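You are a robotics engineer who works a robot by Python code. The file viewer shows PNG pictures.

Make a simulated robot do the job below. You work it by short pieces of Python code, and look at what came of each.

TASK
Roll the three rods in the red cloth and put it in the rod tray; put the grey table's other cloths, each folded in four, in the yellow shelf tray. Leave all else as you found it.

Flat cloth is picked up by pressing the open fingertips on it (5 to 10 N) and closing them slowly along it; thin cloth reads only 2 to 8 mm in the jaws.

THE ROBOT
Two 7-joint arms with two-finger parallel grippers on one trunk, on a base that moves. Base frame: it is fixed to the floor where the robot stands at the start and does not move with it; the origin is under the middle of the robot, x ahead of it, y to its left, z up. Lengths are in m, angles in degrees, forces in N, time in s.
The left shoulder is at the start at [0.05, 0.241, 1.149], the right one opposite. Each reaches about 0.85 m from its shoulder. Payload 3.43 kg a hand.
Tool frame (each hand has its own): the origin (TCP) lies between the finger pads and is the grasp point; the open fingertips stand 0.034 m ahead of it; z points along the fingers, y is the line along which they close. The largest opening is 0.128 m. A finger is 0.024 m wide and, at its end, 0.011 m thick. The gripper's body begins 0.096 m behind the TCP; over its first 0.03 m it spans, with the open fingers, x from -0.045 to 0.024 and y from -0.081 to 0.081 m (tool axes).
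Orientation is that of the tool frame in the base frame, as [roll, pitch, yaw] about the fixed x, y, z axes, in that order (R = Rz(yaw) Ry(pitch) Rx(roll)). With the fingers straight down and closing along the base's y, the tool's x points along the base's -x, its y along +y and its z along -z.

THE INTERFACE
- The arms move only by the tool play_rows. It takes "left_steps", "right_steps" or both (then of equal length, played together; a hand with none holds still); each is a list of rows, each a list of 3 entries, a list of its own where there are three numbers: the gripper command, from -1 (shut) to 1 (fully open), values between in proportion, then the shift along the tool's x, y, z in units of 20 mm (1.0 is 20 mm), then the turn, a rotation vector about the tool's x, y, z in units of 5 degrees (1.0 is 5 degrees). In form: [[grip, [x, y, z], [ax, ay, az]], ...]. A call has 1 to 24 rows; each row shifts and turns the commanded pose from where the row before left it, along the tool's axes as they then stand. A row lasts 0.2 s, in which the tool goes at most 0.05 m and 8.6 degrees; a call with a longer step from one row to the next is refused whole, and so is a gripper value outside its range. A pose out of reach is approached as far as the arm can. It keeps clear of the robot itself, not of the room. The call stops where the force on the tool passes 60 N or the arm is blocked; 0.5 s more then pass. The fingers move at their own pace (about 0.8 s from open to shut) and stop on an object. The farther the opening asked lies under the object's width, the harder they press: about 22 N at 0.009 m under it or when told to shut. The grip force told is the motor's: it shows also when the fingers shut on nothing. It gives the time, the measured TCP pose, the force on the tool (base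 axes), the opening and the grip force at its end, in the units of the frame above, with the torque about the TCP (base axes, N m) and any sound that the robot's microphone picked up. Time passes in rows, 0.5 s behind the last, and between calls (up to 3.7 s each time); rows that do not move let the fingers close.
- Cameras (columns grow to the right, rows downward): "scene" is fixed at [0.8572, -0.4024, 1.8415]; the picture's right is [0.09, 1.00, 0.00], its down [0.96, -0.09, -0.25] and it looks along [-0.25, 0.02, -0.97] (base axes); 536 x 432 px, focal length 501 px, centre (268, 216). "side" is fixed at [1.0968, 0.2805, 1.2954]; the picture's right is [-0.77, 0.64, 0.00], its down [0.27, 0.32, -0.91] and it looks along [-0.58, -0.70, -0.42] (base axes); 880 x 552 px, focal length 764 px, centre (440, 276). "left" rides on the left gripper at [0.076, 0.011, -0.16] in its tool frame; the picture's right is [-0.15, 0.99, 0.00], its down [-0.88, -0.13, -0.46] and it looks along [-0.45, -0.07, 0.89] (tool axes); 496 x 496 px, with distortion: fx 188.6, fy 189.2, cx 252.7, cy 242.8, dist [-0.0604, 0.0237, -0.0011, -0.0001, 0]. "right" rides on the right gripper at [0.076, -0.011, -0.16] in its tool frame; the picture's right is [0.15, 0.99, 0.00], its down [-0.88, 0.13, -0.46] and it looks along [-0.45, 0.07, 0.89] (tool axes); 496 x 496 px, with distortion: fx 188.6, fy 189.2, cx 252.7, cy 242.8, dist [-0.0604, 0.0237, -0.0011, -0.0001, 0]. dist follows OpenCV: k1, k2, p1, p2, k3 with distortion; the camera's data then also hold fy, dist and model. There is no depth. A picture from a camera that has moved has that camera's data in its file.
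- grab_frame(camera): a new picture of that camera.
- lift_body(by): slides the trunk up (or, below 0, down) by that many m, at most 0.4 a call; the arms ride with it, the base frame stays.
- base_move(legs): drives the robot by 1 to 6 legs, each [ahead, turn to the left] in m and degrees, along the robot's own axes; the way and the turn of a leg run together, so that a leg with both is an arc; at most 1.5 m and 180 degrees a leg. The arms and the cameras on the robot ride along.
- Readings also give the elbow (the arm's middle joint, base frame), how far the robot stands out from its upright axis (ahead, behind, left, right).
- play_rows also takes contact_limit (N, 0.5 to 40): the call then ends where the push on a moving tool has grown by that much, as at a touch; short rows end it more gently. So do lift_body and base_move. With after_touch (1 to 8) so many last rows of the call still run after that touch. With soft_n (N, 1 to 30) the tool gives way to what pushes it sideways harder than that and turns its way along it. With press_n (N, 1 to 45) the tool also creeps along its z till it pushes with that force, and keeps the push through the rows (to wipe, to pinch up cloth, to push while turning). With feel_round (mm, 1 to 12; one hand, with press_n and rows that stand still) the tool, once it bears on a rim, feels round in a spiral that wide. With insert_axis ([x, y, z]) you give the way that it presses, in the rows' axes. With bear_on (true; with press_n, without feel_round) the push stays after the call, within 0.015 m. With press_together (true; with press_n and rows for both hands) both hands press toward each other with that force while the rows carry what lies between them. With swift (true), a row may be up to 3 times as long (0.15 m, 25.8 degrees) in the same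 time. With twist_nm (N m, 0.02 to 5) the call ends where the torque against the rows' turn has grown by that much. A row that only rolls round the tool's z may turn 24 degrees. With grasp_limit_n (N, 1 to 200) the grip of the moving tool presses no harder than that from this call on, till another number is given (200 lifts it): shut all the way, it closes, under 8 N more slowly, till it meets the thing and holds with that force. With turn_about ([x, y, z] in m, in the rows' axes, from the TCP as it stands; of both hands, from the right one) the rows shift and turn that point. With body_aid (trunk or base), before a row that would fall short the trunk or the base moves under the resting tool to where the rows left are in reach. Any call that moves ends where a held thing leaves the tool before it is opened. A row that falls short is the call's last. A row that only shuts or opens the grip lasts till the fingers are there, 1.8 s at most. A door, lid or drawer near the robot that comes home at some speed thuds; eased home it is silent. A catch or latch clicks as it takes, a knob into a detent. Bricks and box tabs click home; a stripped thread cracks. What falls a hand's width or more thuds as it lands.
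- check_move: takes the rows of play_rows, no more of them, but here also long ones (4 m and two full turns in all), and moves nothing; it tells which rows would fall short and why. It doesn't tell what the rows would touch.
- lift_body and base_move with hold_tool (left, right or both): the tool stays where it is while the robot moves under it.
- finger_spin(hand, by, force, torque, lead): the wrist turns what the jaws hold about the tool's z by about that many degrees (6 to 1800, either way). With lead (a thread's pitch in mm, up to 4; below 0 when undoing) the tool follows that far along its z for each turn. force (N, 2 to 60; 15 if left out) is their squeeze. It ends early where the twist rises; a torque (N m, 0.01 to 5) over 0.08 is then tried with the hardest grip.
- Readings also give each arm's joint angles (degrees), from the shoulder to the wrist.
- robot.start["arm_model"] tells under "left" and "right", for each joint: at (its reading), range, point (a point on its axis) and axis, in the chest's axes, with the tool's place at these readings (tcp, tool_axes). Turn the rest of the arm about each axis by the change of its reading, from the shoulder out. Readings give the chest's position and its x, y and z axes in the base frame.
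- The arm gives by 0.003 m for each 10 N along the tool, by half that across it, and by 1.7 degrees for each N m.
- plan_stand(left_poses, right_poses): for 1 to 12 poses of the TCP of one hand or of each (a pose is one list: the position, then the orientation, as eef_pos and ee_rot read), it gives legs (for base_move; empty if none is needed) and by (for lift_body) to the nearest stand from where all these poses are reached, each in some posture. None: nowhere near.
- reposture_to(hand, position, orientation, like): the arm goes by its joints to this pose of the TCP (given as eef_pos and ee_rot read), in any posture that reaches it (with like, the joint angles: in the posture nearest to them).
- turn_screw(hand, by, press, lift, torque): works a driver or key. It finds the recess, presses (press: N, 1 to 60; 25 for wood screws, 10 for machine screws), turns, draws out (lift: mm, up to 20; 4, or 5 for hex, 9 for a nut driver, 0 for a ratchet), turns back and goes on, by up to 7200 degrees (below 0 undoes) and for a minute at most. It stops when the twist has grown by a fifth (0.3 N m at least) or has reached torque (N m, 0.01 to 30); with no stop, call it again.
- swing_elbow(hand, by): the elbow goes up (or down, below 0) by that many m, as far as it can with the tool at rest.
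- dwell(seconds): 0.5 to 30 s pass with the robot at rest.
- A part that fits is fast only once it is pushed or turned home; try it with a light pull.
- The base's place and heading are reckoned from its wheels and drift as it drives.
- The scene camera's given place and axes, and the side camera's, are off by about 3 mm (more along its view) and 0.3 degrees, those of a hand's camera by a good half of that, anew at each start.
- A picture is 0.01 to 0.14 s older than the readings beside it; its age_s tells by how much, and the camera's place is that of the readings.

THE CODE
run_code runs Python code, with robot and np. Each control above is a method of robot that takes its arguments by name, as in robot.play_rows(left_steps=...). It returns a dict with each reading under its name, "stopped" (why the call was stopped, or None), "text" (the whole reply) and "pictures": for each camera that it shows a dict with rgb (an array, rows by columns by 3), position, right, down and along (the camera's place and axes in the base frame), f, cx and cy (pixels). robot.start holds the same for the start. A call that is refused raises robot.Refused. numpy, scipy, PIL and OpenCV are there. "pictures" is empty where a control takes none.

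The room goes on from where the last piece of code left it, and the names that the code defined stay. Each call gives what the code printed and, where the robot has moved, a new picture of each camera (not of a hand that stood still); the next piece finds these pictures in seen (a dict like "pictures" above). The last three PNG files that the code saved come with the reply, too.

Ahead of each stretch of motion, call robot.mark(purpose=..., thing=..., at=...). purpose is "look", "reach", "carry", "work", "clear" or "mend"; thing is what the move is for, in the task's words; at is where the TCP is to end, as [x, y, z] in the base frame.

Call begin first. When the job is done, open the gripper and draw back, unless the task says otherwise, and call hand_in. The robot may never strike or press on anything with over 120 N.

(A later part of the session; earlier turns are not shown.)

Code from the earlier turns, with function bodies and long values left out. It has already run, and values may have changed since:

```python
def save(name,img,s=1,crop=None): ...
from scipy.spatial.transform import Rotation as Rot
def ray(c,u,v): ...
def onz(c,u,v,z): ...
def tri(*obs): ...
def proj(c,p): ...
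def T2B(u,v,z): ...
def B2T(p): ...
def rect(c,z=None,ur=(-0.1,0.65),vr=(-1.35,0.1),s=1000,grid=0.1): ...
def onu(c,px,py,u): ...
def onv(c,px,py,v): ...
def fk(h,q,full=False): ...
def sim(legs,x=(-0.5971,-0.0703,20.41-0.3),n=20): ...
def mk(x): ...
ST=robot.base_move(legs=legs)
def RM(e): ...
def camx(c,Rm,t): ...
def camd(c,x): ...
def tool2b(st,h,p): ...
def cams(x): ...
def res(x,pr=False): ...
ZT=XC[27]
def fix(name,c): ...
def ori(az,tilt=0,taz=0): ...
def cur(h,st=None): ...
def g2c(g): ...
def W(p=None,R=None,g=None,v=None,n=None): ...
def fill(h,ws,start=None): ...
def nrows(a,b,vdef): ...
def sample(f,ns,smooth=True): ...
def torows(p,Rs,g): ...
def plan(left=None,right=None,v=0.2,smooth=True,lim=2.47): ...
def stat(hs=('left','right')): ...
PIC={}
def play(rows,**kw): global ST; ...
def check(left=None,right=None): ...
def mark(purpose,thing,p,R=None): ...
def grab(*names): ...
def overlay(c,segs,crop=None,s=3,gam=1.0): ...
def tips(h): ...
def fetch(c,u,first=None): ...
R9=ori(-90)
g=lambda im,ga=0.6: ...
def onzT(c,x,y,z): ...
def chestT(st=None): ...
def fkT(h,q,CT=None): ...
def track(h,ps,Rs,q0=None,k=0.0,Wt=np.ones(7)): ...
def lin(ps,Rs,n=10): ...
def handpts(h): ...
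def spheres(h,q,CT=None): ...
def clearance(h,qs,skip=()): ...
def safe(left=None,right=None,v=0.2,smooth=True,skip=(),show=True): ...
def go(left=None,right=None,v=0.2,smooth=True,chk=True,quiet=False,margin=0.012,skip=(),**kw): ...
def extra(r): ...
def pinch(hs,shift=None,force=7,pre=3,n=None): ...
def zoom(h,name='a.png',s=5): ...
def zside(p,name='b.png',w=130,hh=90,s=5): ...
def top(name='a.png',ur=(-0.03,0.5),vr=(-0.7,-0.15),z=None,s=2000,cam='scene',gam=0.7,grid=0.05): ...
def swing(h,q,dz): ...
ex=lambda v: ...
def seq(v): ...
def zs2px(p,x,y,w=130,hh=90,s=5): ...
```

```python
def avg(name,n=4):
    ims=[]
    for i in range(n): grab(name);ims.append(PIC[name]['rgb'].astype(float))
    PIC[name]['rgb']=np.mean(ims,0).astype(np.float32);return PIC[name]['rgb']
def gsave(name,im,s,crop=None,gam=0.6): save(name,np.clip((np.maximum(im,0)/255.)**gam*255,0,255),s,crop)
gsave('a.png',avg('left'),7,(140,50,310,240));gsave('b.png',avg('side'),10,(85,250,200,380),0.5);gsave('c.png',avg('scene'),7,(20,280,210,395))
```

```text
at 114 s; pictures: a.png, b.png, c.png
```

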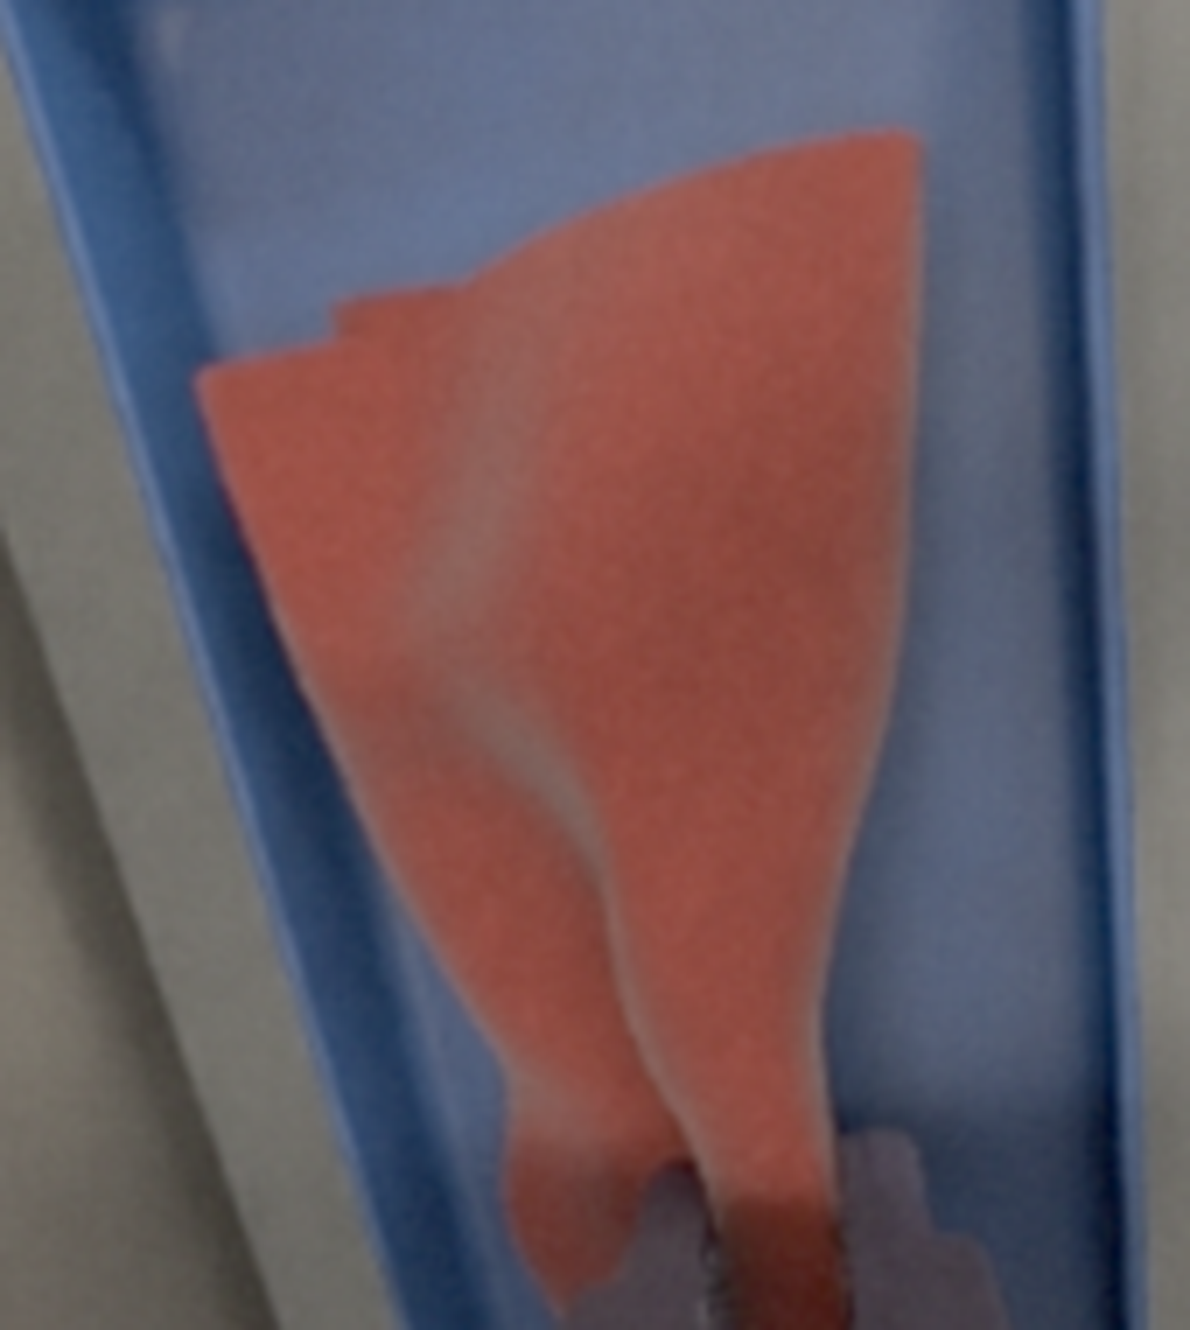

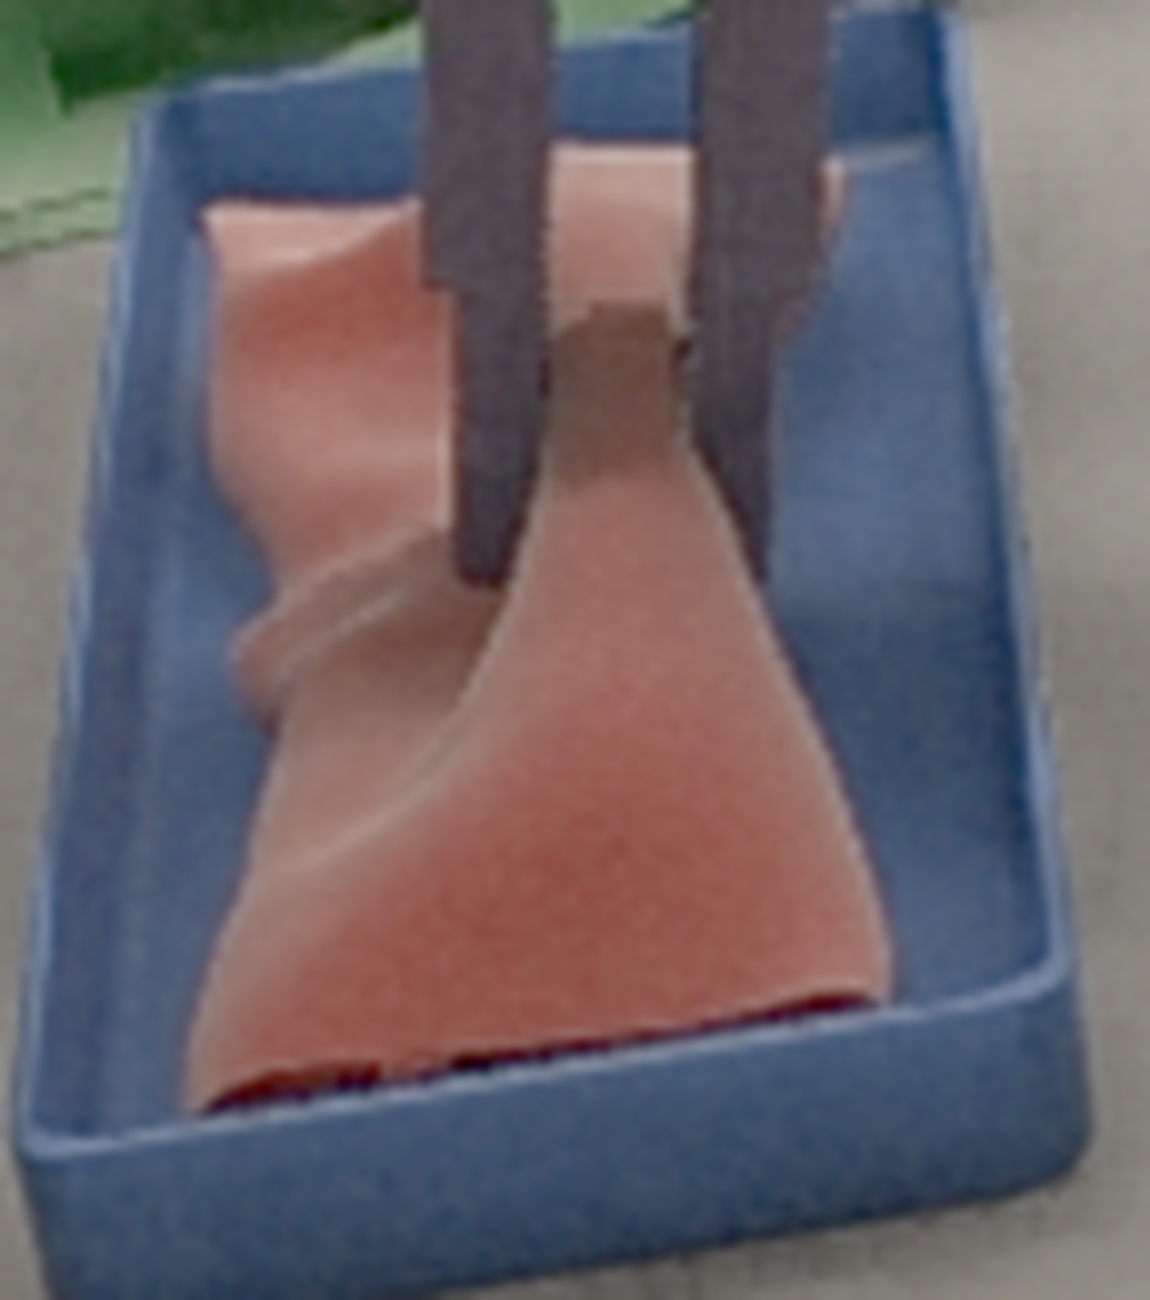

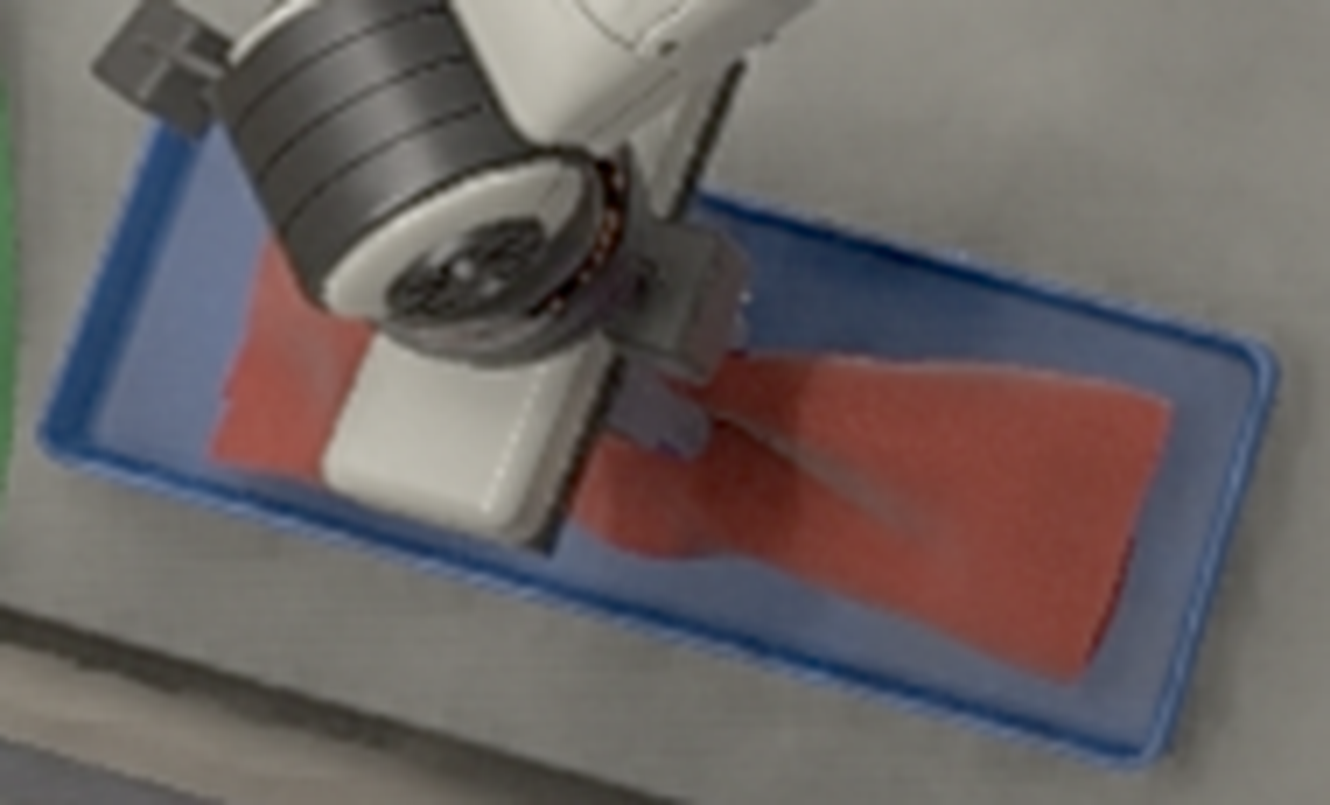

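```python
mark('clear','red cloth with the rods',(0.33,-0.27,0.92))
go(left=[W((0.406,-0.443,0.8195),g=0.024,n=2),W((0.406,-0.443,0.822),g=0.04,n=2),W((0.40,-0.44,0.865),v=0.08),W((0.33,-0.27,0.92),ori(-90,5,0))])
gsave('a.png',avg('left'),3,(0,0,400,330));gsave('b.png',avg('side'),10,(85,250,200,380),0.5);gsave('c.png',avg('scene'),7,(20,280,210,395))
```

```text
left tip [ 0.3296 -0.2702  0.9193] z [ 0.09 -0.   -1.  ] x [-0. -1.  0.] gap 0.0403 gf 0.0 F [ 0.1 -0.4 -2.2] q [100.2, 36.8, -98.9, 80.6, -85.0, 84.7, -47.7] elb [ 0.07 -0.08  1.19]
at 118 s; pictures: scene, left, side, a.png, b.png, c.png
```

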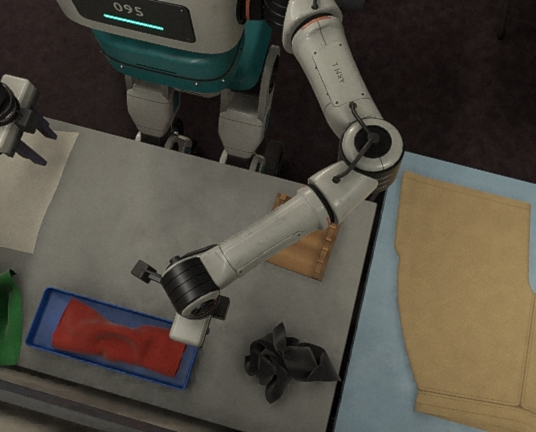

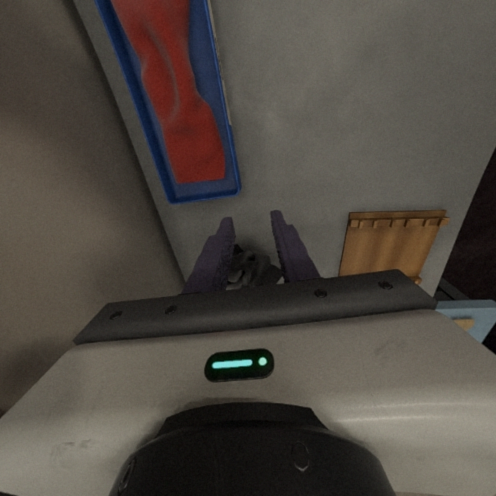

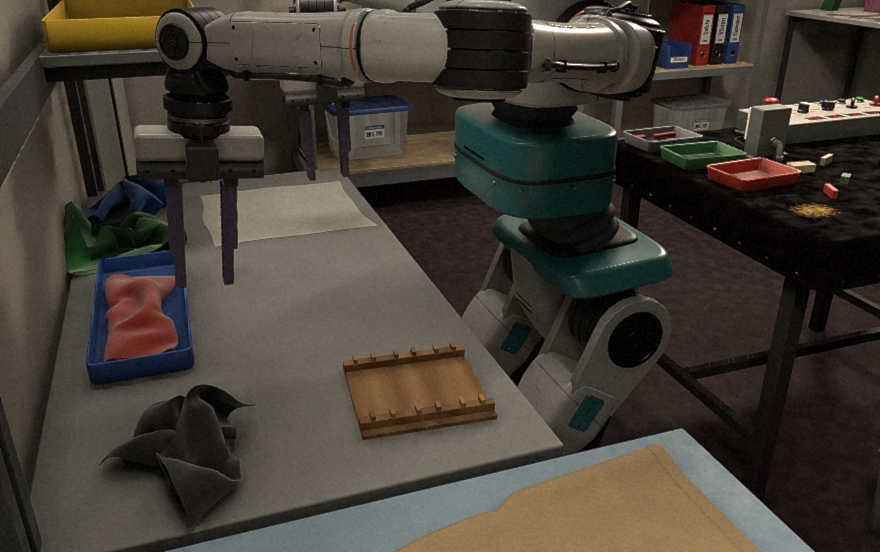

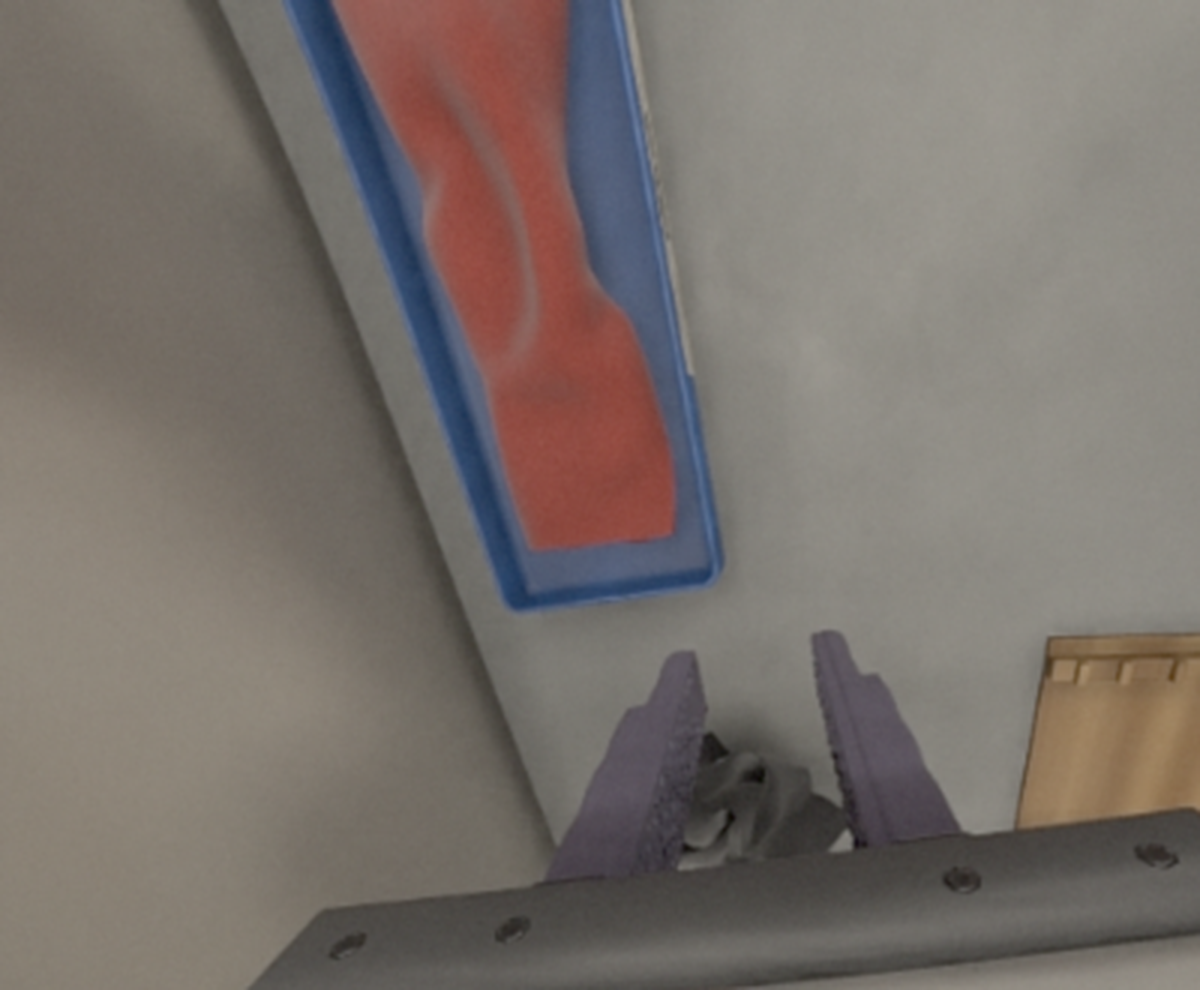

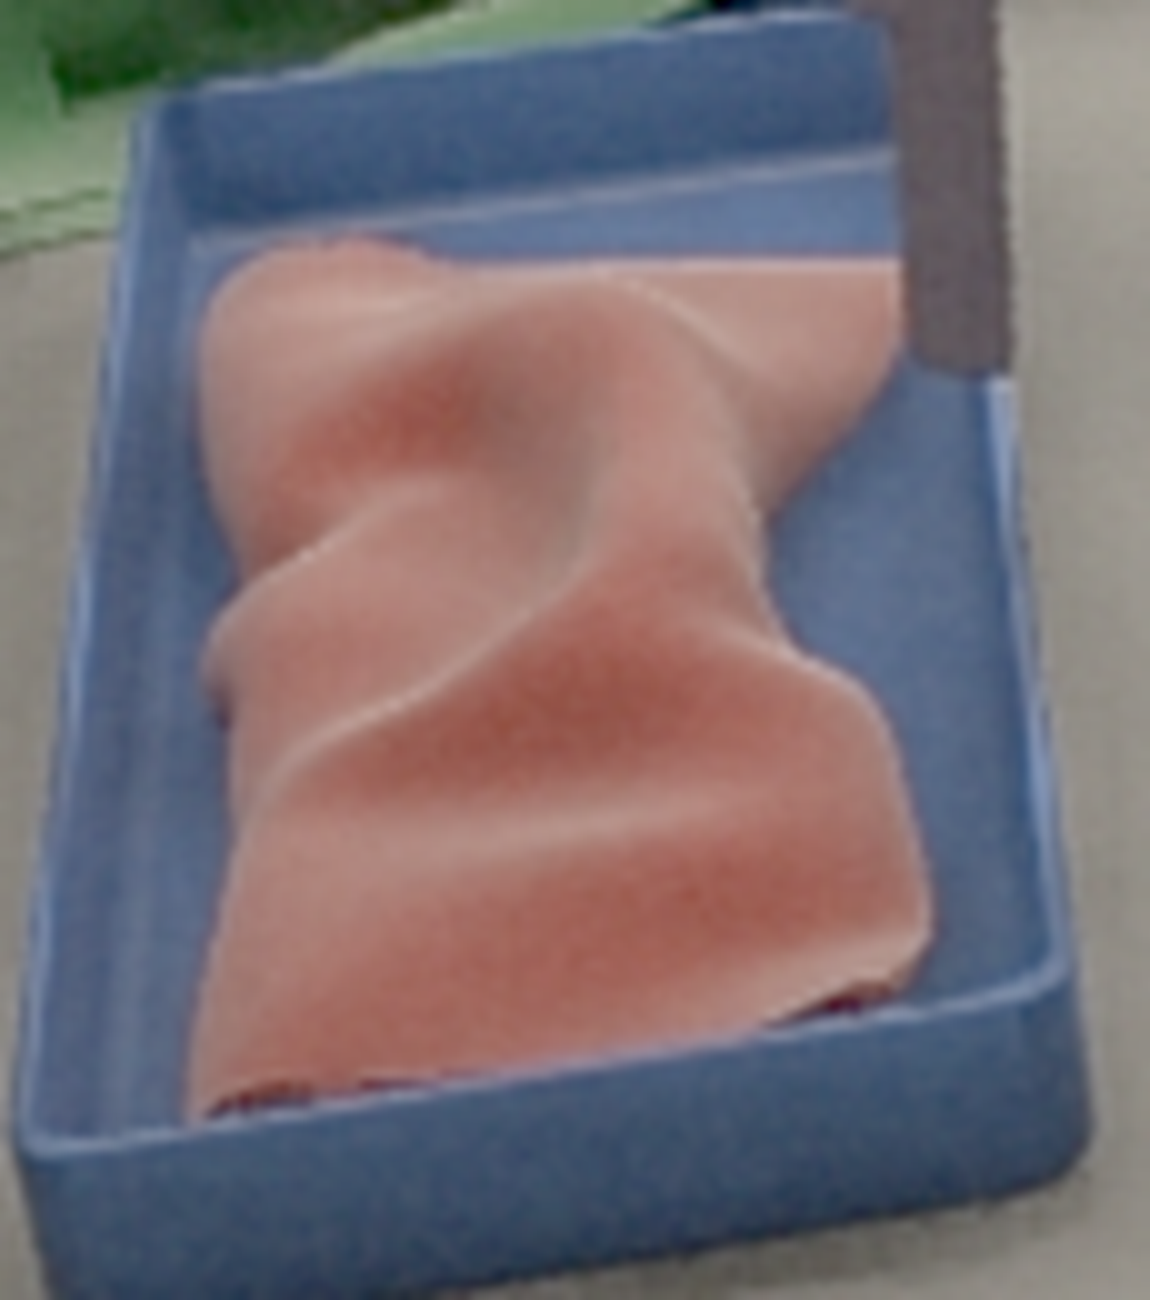

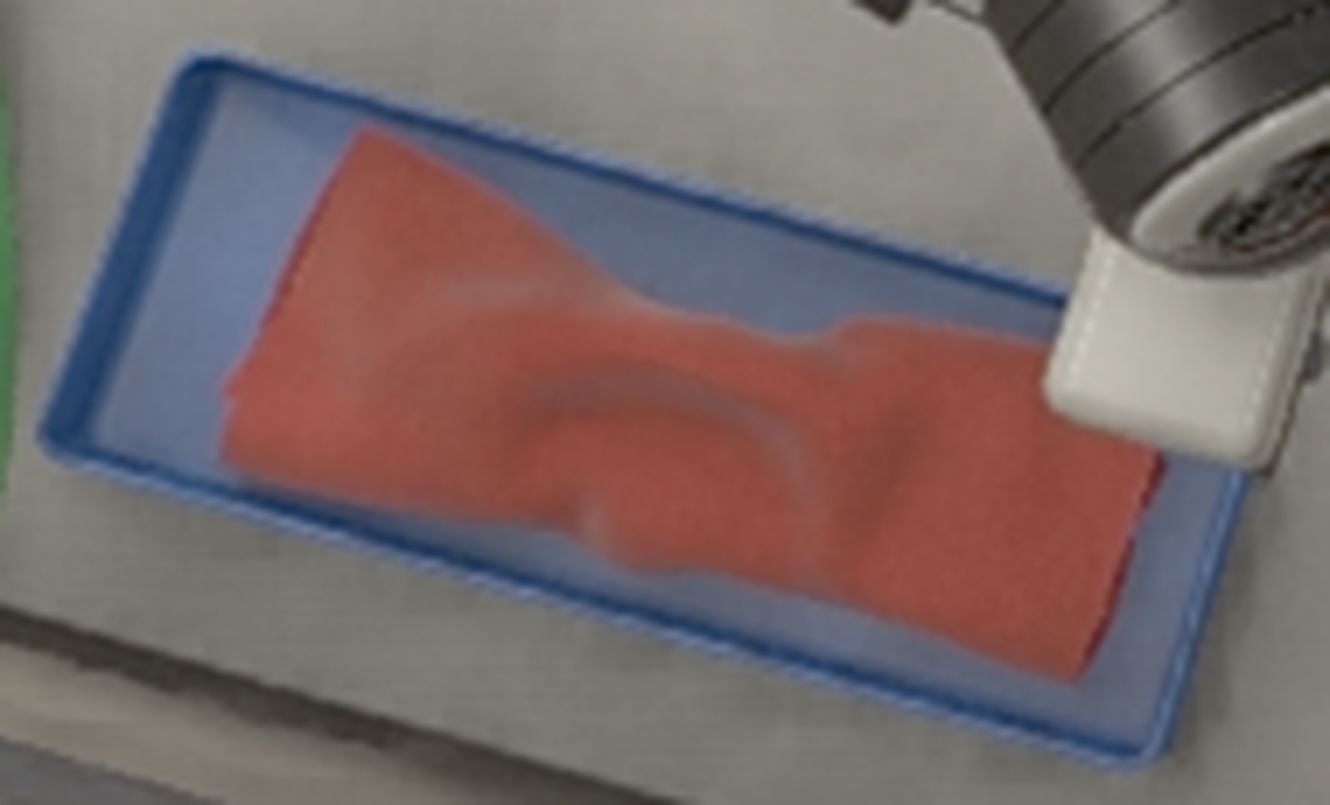

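```python
def ori2(az,fwd=0,side=0):
    "camera side toward az; tips lean by side (+ = to the left) and then by fwd (+ = away from the robot)"
    return Rot.from_rotvec([0,-np.radians(fwd),0]).as_matrix()@Rot.from_rotvec([np.radians(side),0,0]).as_matrix()@ori(az)
print(ori2(-90,20,0)[:,2],ori2(-90,0,20)[:,2])
VL,VR=-0.708,-0.93
for sl in (-20,-30,-40):
    wl=[W((0.15,-0.5,0.9),ori2(-90,0,sl/2)),W((0.052,VL,0.84),ori2(-90,0,sl)),W((0.052,VL,0.803)),W((0.09,VL,0.88)),W((0.16,VL,0.91),ori2(-90,0,-35)),W((0.22,VL,0.87),ori2(-90,0,-40)),W((0.255,VL,0.82)),W((0.30,VL,0.82))]
    wr=[W((0.08,-0.85,0.88)),W((0.052,VR,0.84),ori2(-90,0,0)),W((0.052,VR,0.803)),W((0.09,VR,0.88),ori2(-90,0,10)),W((0.16,VR,0.91),ori2(-90,0,25)),W((0.22,VR,0.87),ori2(-90,5,40)),W((0.255,VR,0.82)),W((0.30,VR,0.82))]
    print('near->far',sl);check(wl,wr);safe(wl,wr)
for sl in (-35,-45):
    wl=[W((0.2,-0.5,0.88),ori2(-90,0,sl/2)),W((0.27,VL,0.835),ori2(-90,0,sl)),W((0.27,VL,0.805)),W((0.23,VL,0.88)),W((0.16,VL,0.91)),W((0.10,VL,0.87),ori2(-90,0,-30)),W((0.065,VL,0.82)),W((0.02,VL,0.82))]
    wr=[W((0.12,-0.85,0.88),ori2(-90,0,20)),W((0.27,VR,0.835),ori2(-90,0,-sl)),W((0.27,VR,0.805)),W((0.23,VR,0.88),ori2(-90,10,25)),W((0.16,VR,0.91),ori2(-90,10,15)),W((0.10,VR,0.87),ori2(-90,10,15)),W((0.065,VR,0.82)),W((0.02,VR,0.82))]
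    print('far->near',sl);check(wl,wr);safe(wl,wr)
```

```text
[ 0.342   0.     -0.9397] [ 0.      0.342  -0.9397]
near->far -20
every row is in reach
left 27 rows; end q [ 73.  -6. -85.  49. -79.  53. -47.] elbow [ 0.11 -0.3   1.06] {'shelf': (0.036, 26, 'hand'), 'bracket': (0.016, 26, 'hand'), 'ytray': (0.052, 26, 'hand')}
right 27 rows; end q [  78.   53.  -99.   30.  141.  -89. -121.] elbow [ 0.02 -0.97  1.1 ] {'shelf': (0.028, 21, 'hand'), 'bracket2': (0.026, 26, 'hand'), 'ytray': (0.053, 20, 'hand')}
near->far -30
every row is in reach
left 27 rows; end q [ 74.  -6. -86.  49. -78.  53. -47.] elbow [ 0.11 -0.3   1.06] {'shelf': (0.036, 26, 'hand'), 'bracket': (0.016, 26, 'hand'), 'ytray': (0.052, 26, 'hand')}
right 27 rows; end q [  78.   53.  -99.   30.  141.  -89. -121.] elbow [ 0.02 -0.97  1.1 ] {'shelf': (0.028, 21, 'hand'), 'bracket2': (0.026, 26, 'hand'), 'ytray': (0.053, 20, 'hand')}
near->far -40
every row is in reach
left 27 rows; end q [ 74.  -6. -87.  49. -77.  53. -47.] elbow [ 0.11 -0.3   1.07] {'shelf': (0.036, 26, 'hand'), 'bracket': (0.016, 26, 'hand'), 'ytray': (0.052, 26, 'hand')}
right 27 rows; end q [  78.   53.  -99.   30.  141.  -89. -121.] elbow [ 0.02 -0.97  1.1 ] {'shelf': (0.028, 21, 'hand'), 'bracket2': (0.026, 26, 'hand'), 'ytray': (0.053, 20, 'hand')}
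far->near -35
every row is in reach
left 24 rows; end q [  85.   -5. -104.  109. -115.   52.   30.] elbow [ 0.12 -0.3   1.12] {'shelf': (0.006, 11, 'hand'), 'bracket': (0.02, 12, 'hand'), 'ytray': (0.024, 11, 'hand')}
right 24 rows; end q [  88.  121. -104.  126.   96.  -66.  -89.] elbow [-0.32 -1.02  1.15] {'shelf': (-0.014, 11, 'hand'), 'bracket2': (-0.008, 11, 'hand'), 'ytray': (0.044, 17, 'hand')}
far->near -45
every row is in reach
left 24 rows; end q [  85.   -5. -104.  109. -115.   52.   31.] elbow [ 0.12 -0.3   1.12] {'shelf': (0.017, 11, 'hand'), 'bracket': (0.028, 11, 'hand'), 'ytray': (0.038, 11, 'hand')}
right 24 rows; end q [  93.  122. -107.  126.   95.  -68.  -89.] elbow [-0.32 -1.01  1.14] {'shelf': (0.003, 10, 'hand'), 'bracket2': (0.017, 11, 'hand'), 'ytray': (0.044, 17, 'hand')}
at 118 s; pictures: scene, side
```

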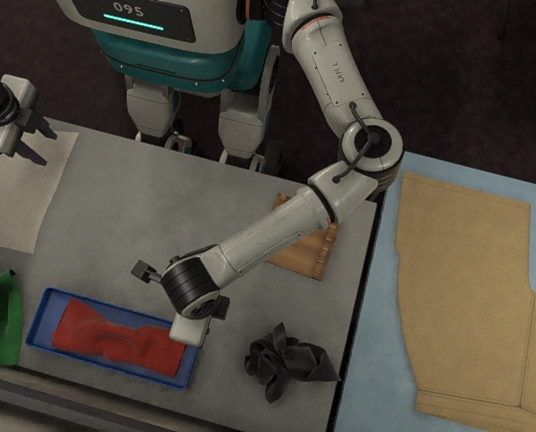

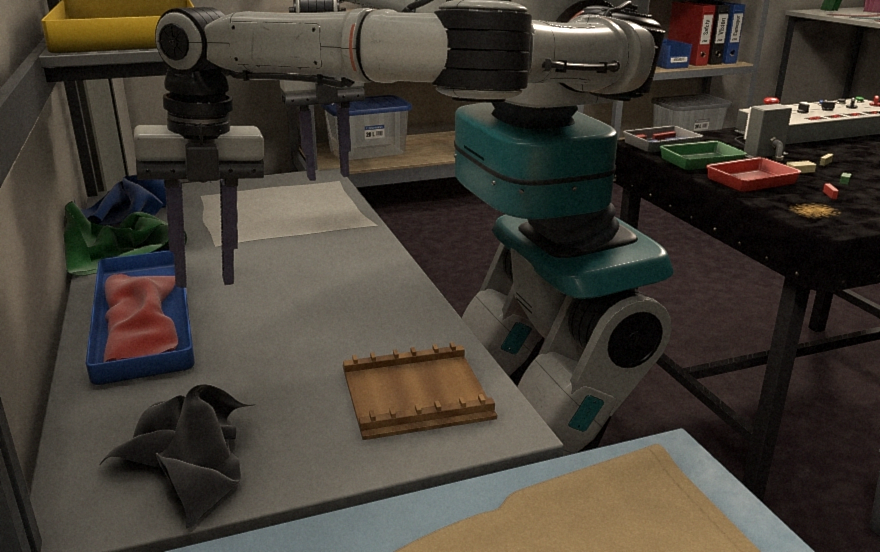

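```python
VL,VR=-0.702,-0.937
for sl in (0,-6,-12):
    wl=[W((0.16,-0.48,0.9),ori2(-90,0,sl/2),g=0.046),W((0.056,VL+0.02,0.85),ori2(-90,0,sl)),W((0.051,VL,0.825),v=0.1)]
    wr=[W((0.08,-0.83,0.885),g=0.046),W((0.058,VR+0.01,0.85),R9),W((0.057,VR,0.825))]
    t=check(wl+[W((0.051,VL,0.80))],wr+[W((0.057,VR,0.80))])
    if 'every row' in t: break
print(sl);mark('reach','white cloth',(0.051,VL,0.80))
go(wl,wr)
avg('left',2);avg('right',2)
kw=dict(ur=(-0.01,0.33),vr=(-1.02,-0.64),s=2000,grid=0.02,z=ZT+0.003)
gsave('a.png',np.hstack([rect(PIC['left'],**kw),rect(PIC['right'],**kw)]),1)
```

```text
left hand would fall short: row 2, 3, 4 (row 2: the arm would meet the robot's body; short by 0.026 m and 0.0 degrees; no clear posture reaches the last pose from here; it does with the tool turned by [-27.0, -12.0, 0.0] degrees about the base axes; with body_aid the robot looks for a place from which the rows are in reach)
left hand would fall short: row 3, 4 (row 3: the arm would meet the robot's body; short by 0.026 m and 0.0 degrees; no clear posture reaches the last pose from here; it does with the tool turned by [-27.0, -12.0, 2.0] degrees about the base axes; with body_aid the robot looks for a place from which the rows are in reach)
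every row is in reach
-12
left tip [ 0.0519 -0.7028  0.8266] z [-0.01 -0.2  -0.98] x [-0.   -0.98  0.2 ] gap 0.0462 gf 0.1 F [-0.1 -0.1  1.2] q [90.3, -16.2, -100.8, 89.3, -92.2, 67.7, 15.3] elb [ 0.11 -0.36  1.15]
right tip [ 0.0555 -0.9368  0.8249] z [-0.  0. -1.] x [-0. -1. -0.] gap 0.0462 gf 0.1 F [-0.8 -1.1 -0.3] q [101.1, 102.7, -111.0, 126.1, 82.2, -83.4, -64.6] elb [-0.22 -1.05  1.13]
at 121 s; pictures: scene, right, left, side, a.png
```

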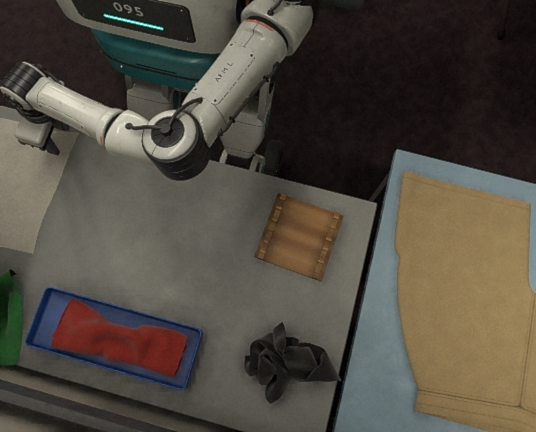

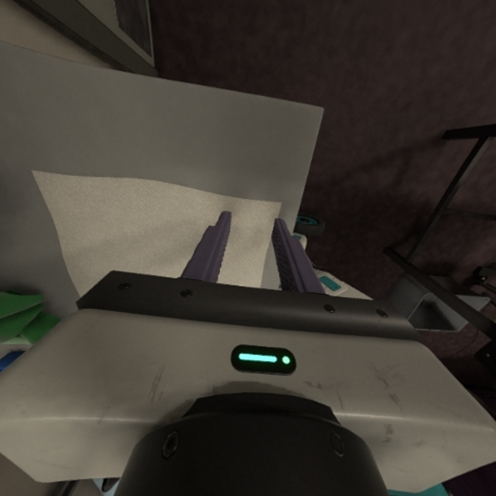

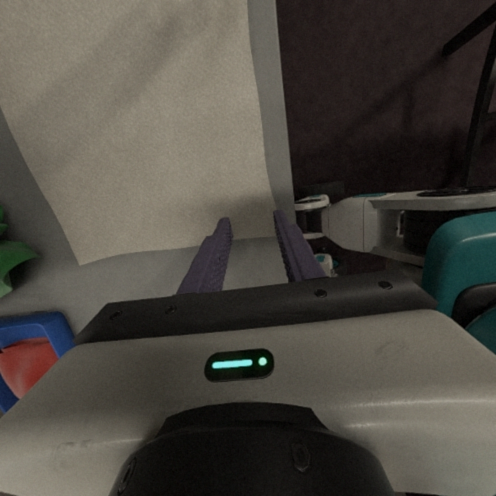

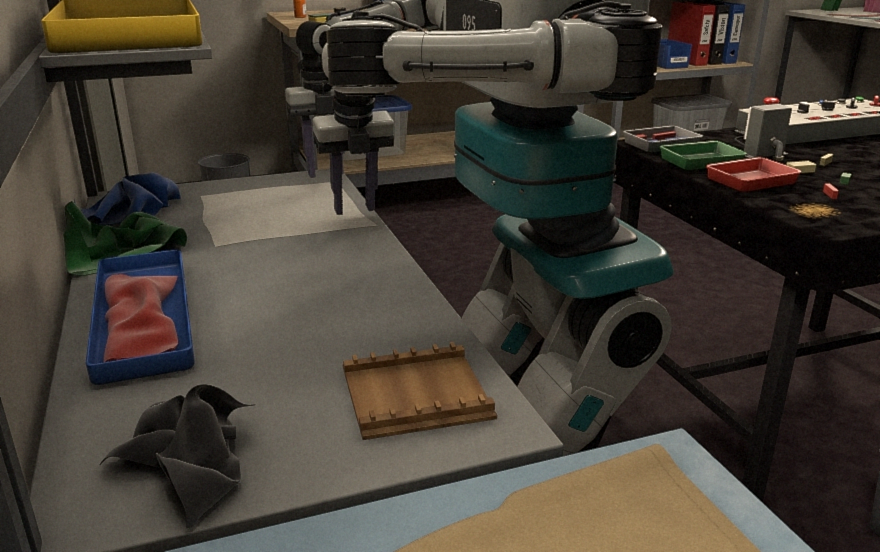

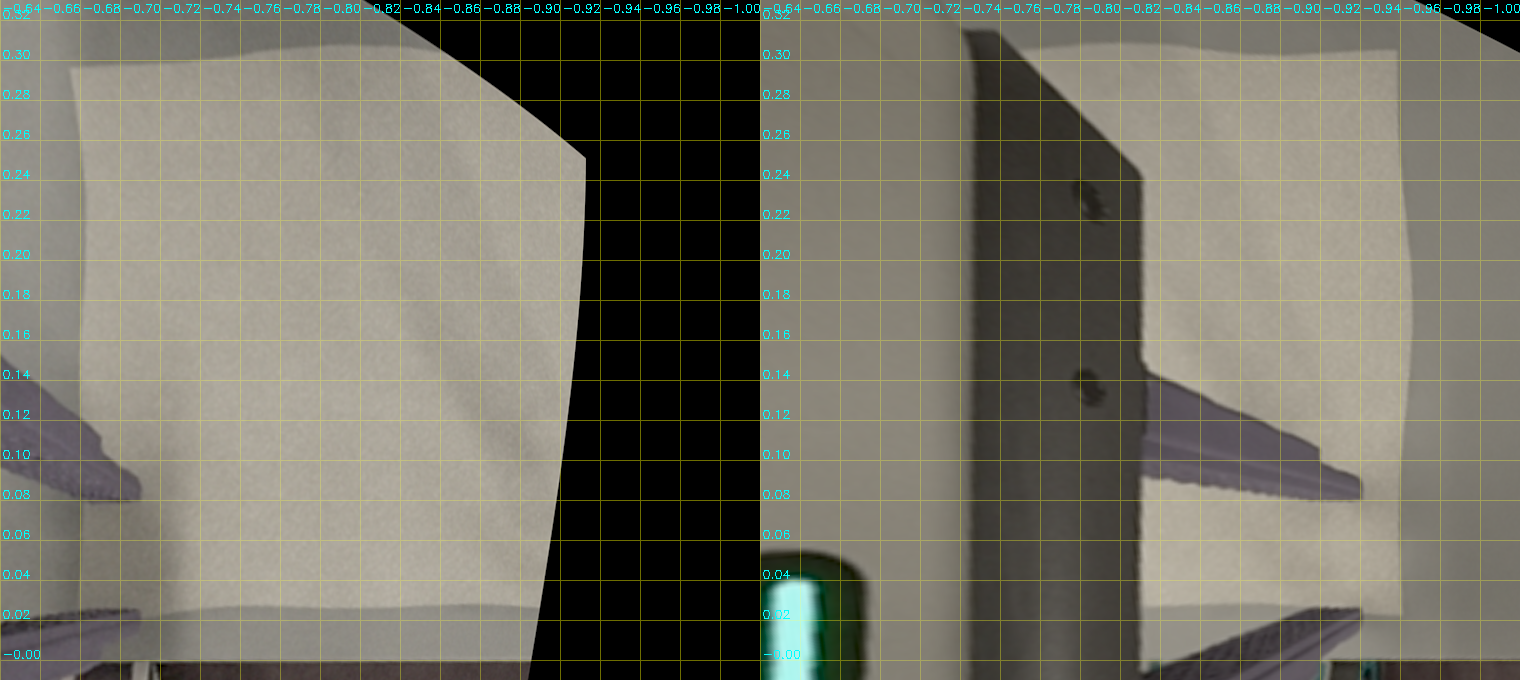

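```python
VL=-0.705
go([W((0.051,VL,0.805),ori2(-90,0,-12),v=0.06)],[W((0.056,VR,0.8025),R9,v=0.06)],quiet=True)
t0=ST['t'];pinch(['left','right'],{'left':(0.009,0,0),'right':(0.009,0,0)},n=6,pre=3);print(ST['t']-t0)
grab('left','right');zoom('left');zoom('right','b.png')
```

```text
left tip [ 0.0582 -0.7069  0.8035] z [ 0.   -0.21 -0.98] x [ 0.   -0.98  0.21] gap 0.0031 gf 2.7 F [-3.8  0.3  8.4] q [87.9, -16.9, -103.5, 87.1, -94.6, 65.1, 14.8] elb [ 0.11 -0.36  1.13]
right tip [ 0.0645 -0.9369  0.8015] z [-0. -0. -1.] x [ 0. -1. -0.] gap 0.0022 gf 22.0 F [-1.9 -0.5  6.4] q [98.1, 99.8, -113.4, 123.6, 80.2, -78.0, -64.4] elb [-0.21 -1.05  1.14]
2.6000000000000085
at 124 s; pictures: scene, right, left, side, a.png, b.png
```

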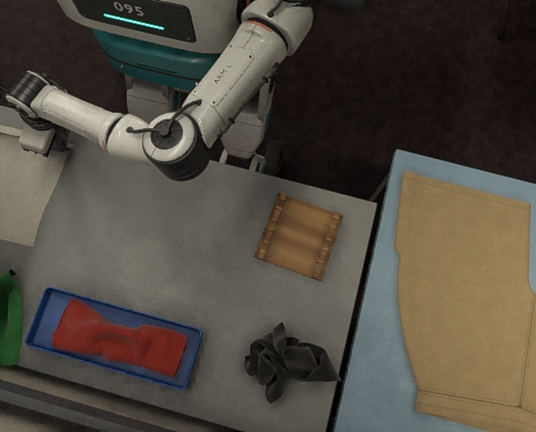

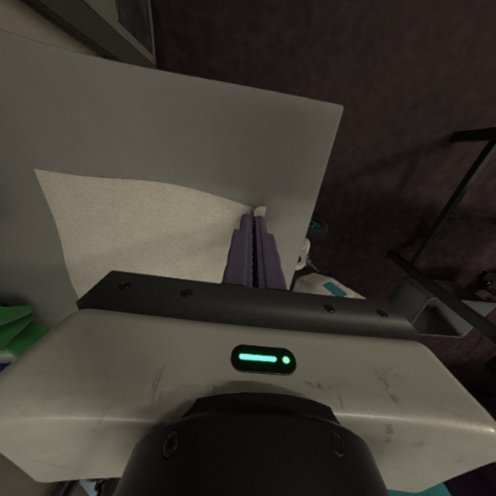

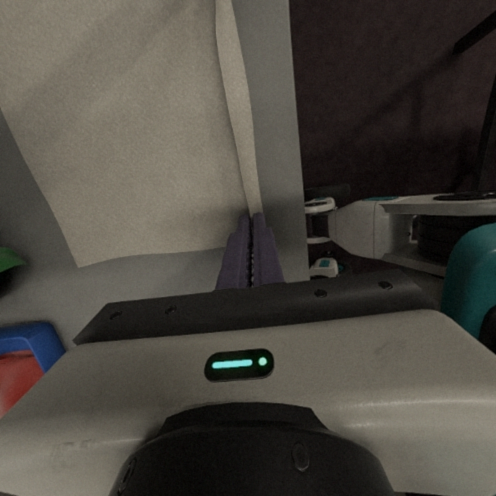

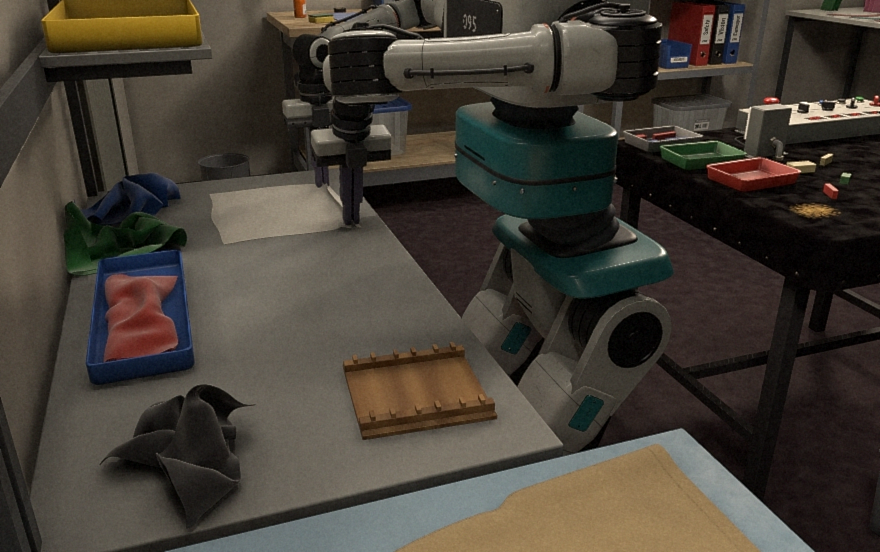

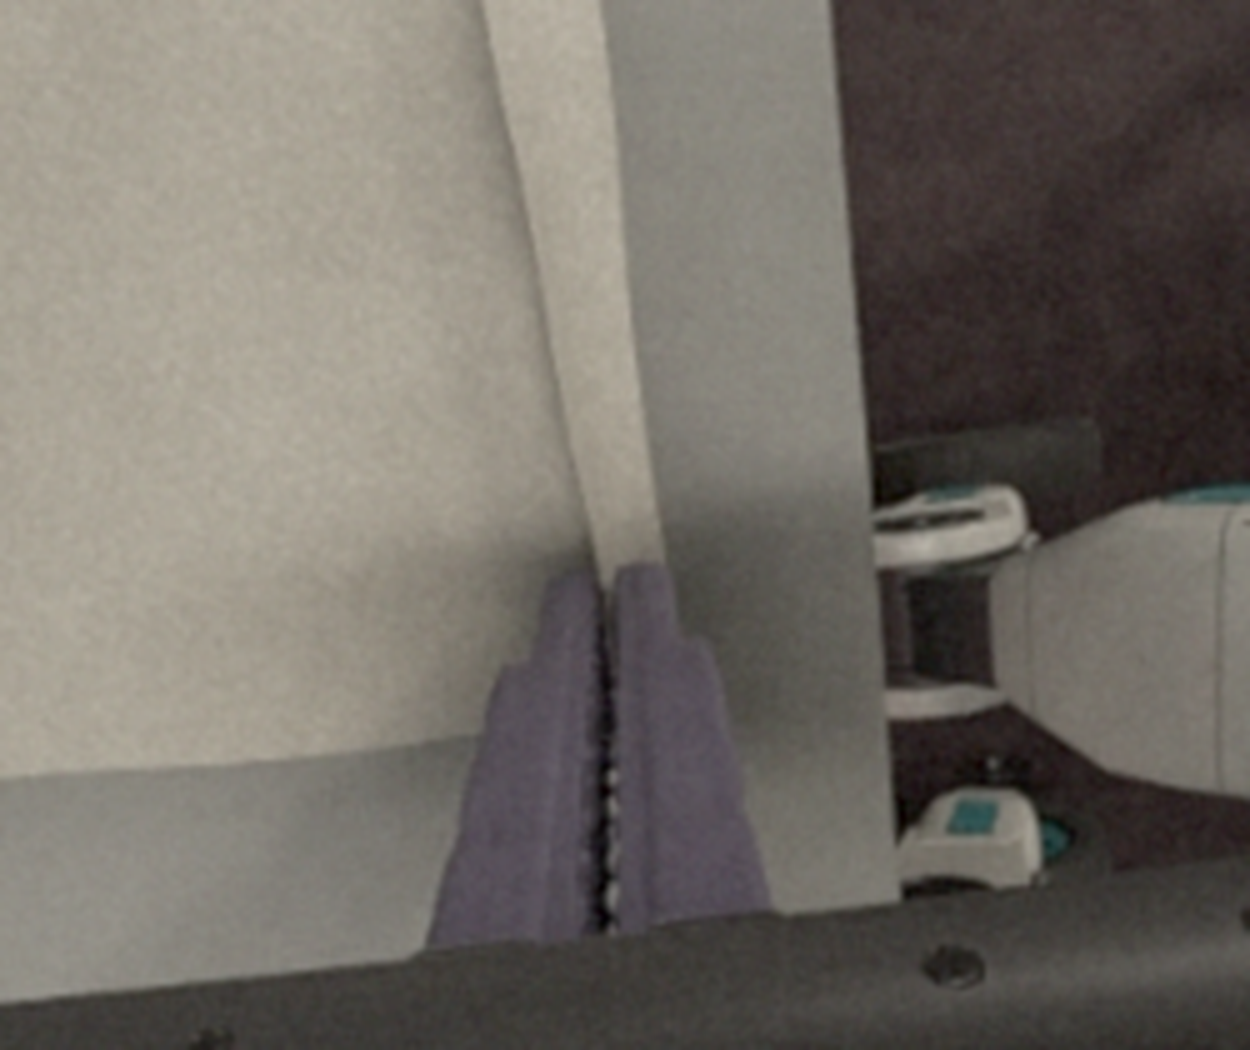

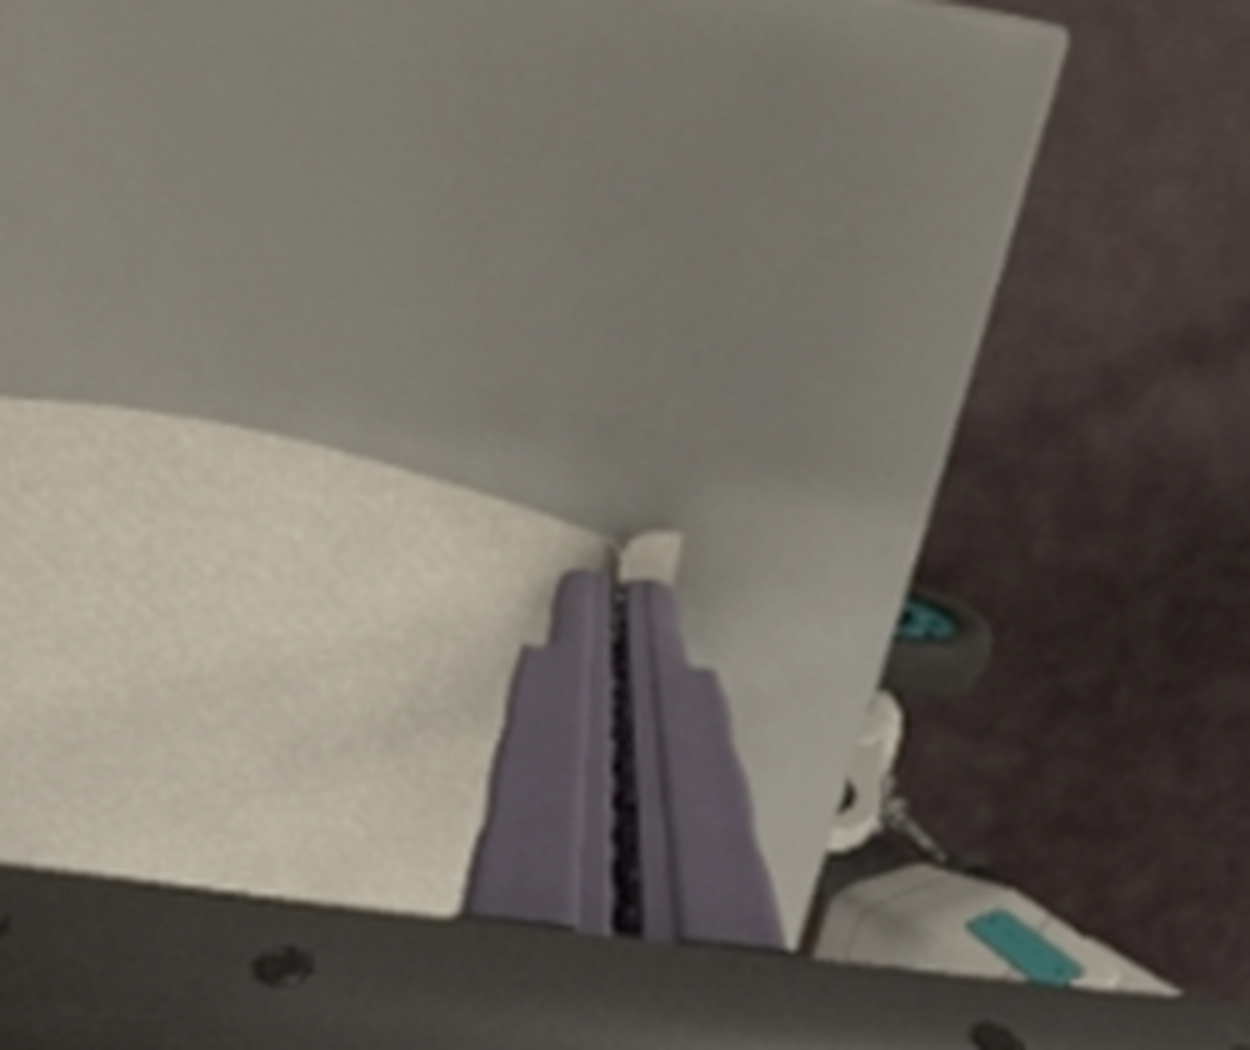

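```python
VL,VR=-0.706,-0.937
mark('work','white cloth',(0.20,VL,0.818))
go([W(n=1),W((0.053,VL,0.84),ori2(-90,0,-17),v=0.09),W((0.056,VL,0.878),ori2(-90,0,-20),v=0.09)],[W(n=1),W((0.058,VR,0.84),R9),W((0.061,VR,0.878),R9)])
avg('left',2);avg('right',2);avg('side',2)
kw=dict(ur=(-0.01,0.33),vr=(-1.02,-0.64),s=2000,grid=0.02,z=ZT+0.003)
gsave('a.png',np.hstack([rect(PIC['left'],**kw),rect(PIC['right'],**kw)]),1);zside((0.15,-0.8,0.83))
```

```text
left tip [ 0.0579 -0.7053  0.8749] z [ 0.   -0.34 -0.94] x [ 0.   -0.94  0.34] gap 0.0022 gf 21.9 F [-0.9  0.7 -0.7] q [93.0, -9.4, -95.9, 97.4, -93.8, 64.5, 17.5] elb [ 0.12 -0.32  1.16]
right tip [ 0.0618 -0.937   0.8766] z [ 0.   -0.01 -1.  ] x [-0.01 -1.    0.01] gap 0.0022 gf 21.6 F [-1.2  0.4 -1.2] q [102.1, 102.3, -101.1, 126.7, 88.0, -92.1, -64.2] elb [-0.22 -1.05  1.14]
at 126 s; pictures: scene, right, left, side, a.png, b.png
```

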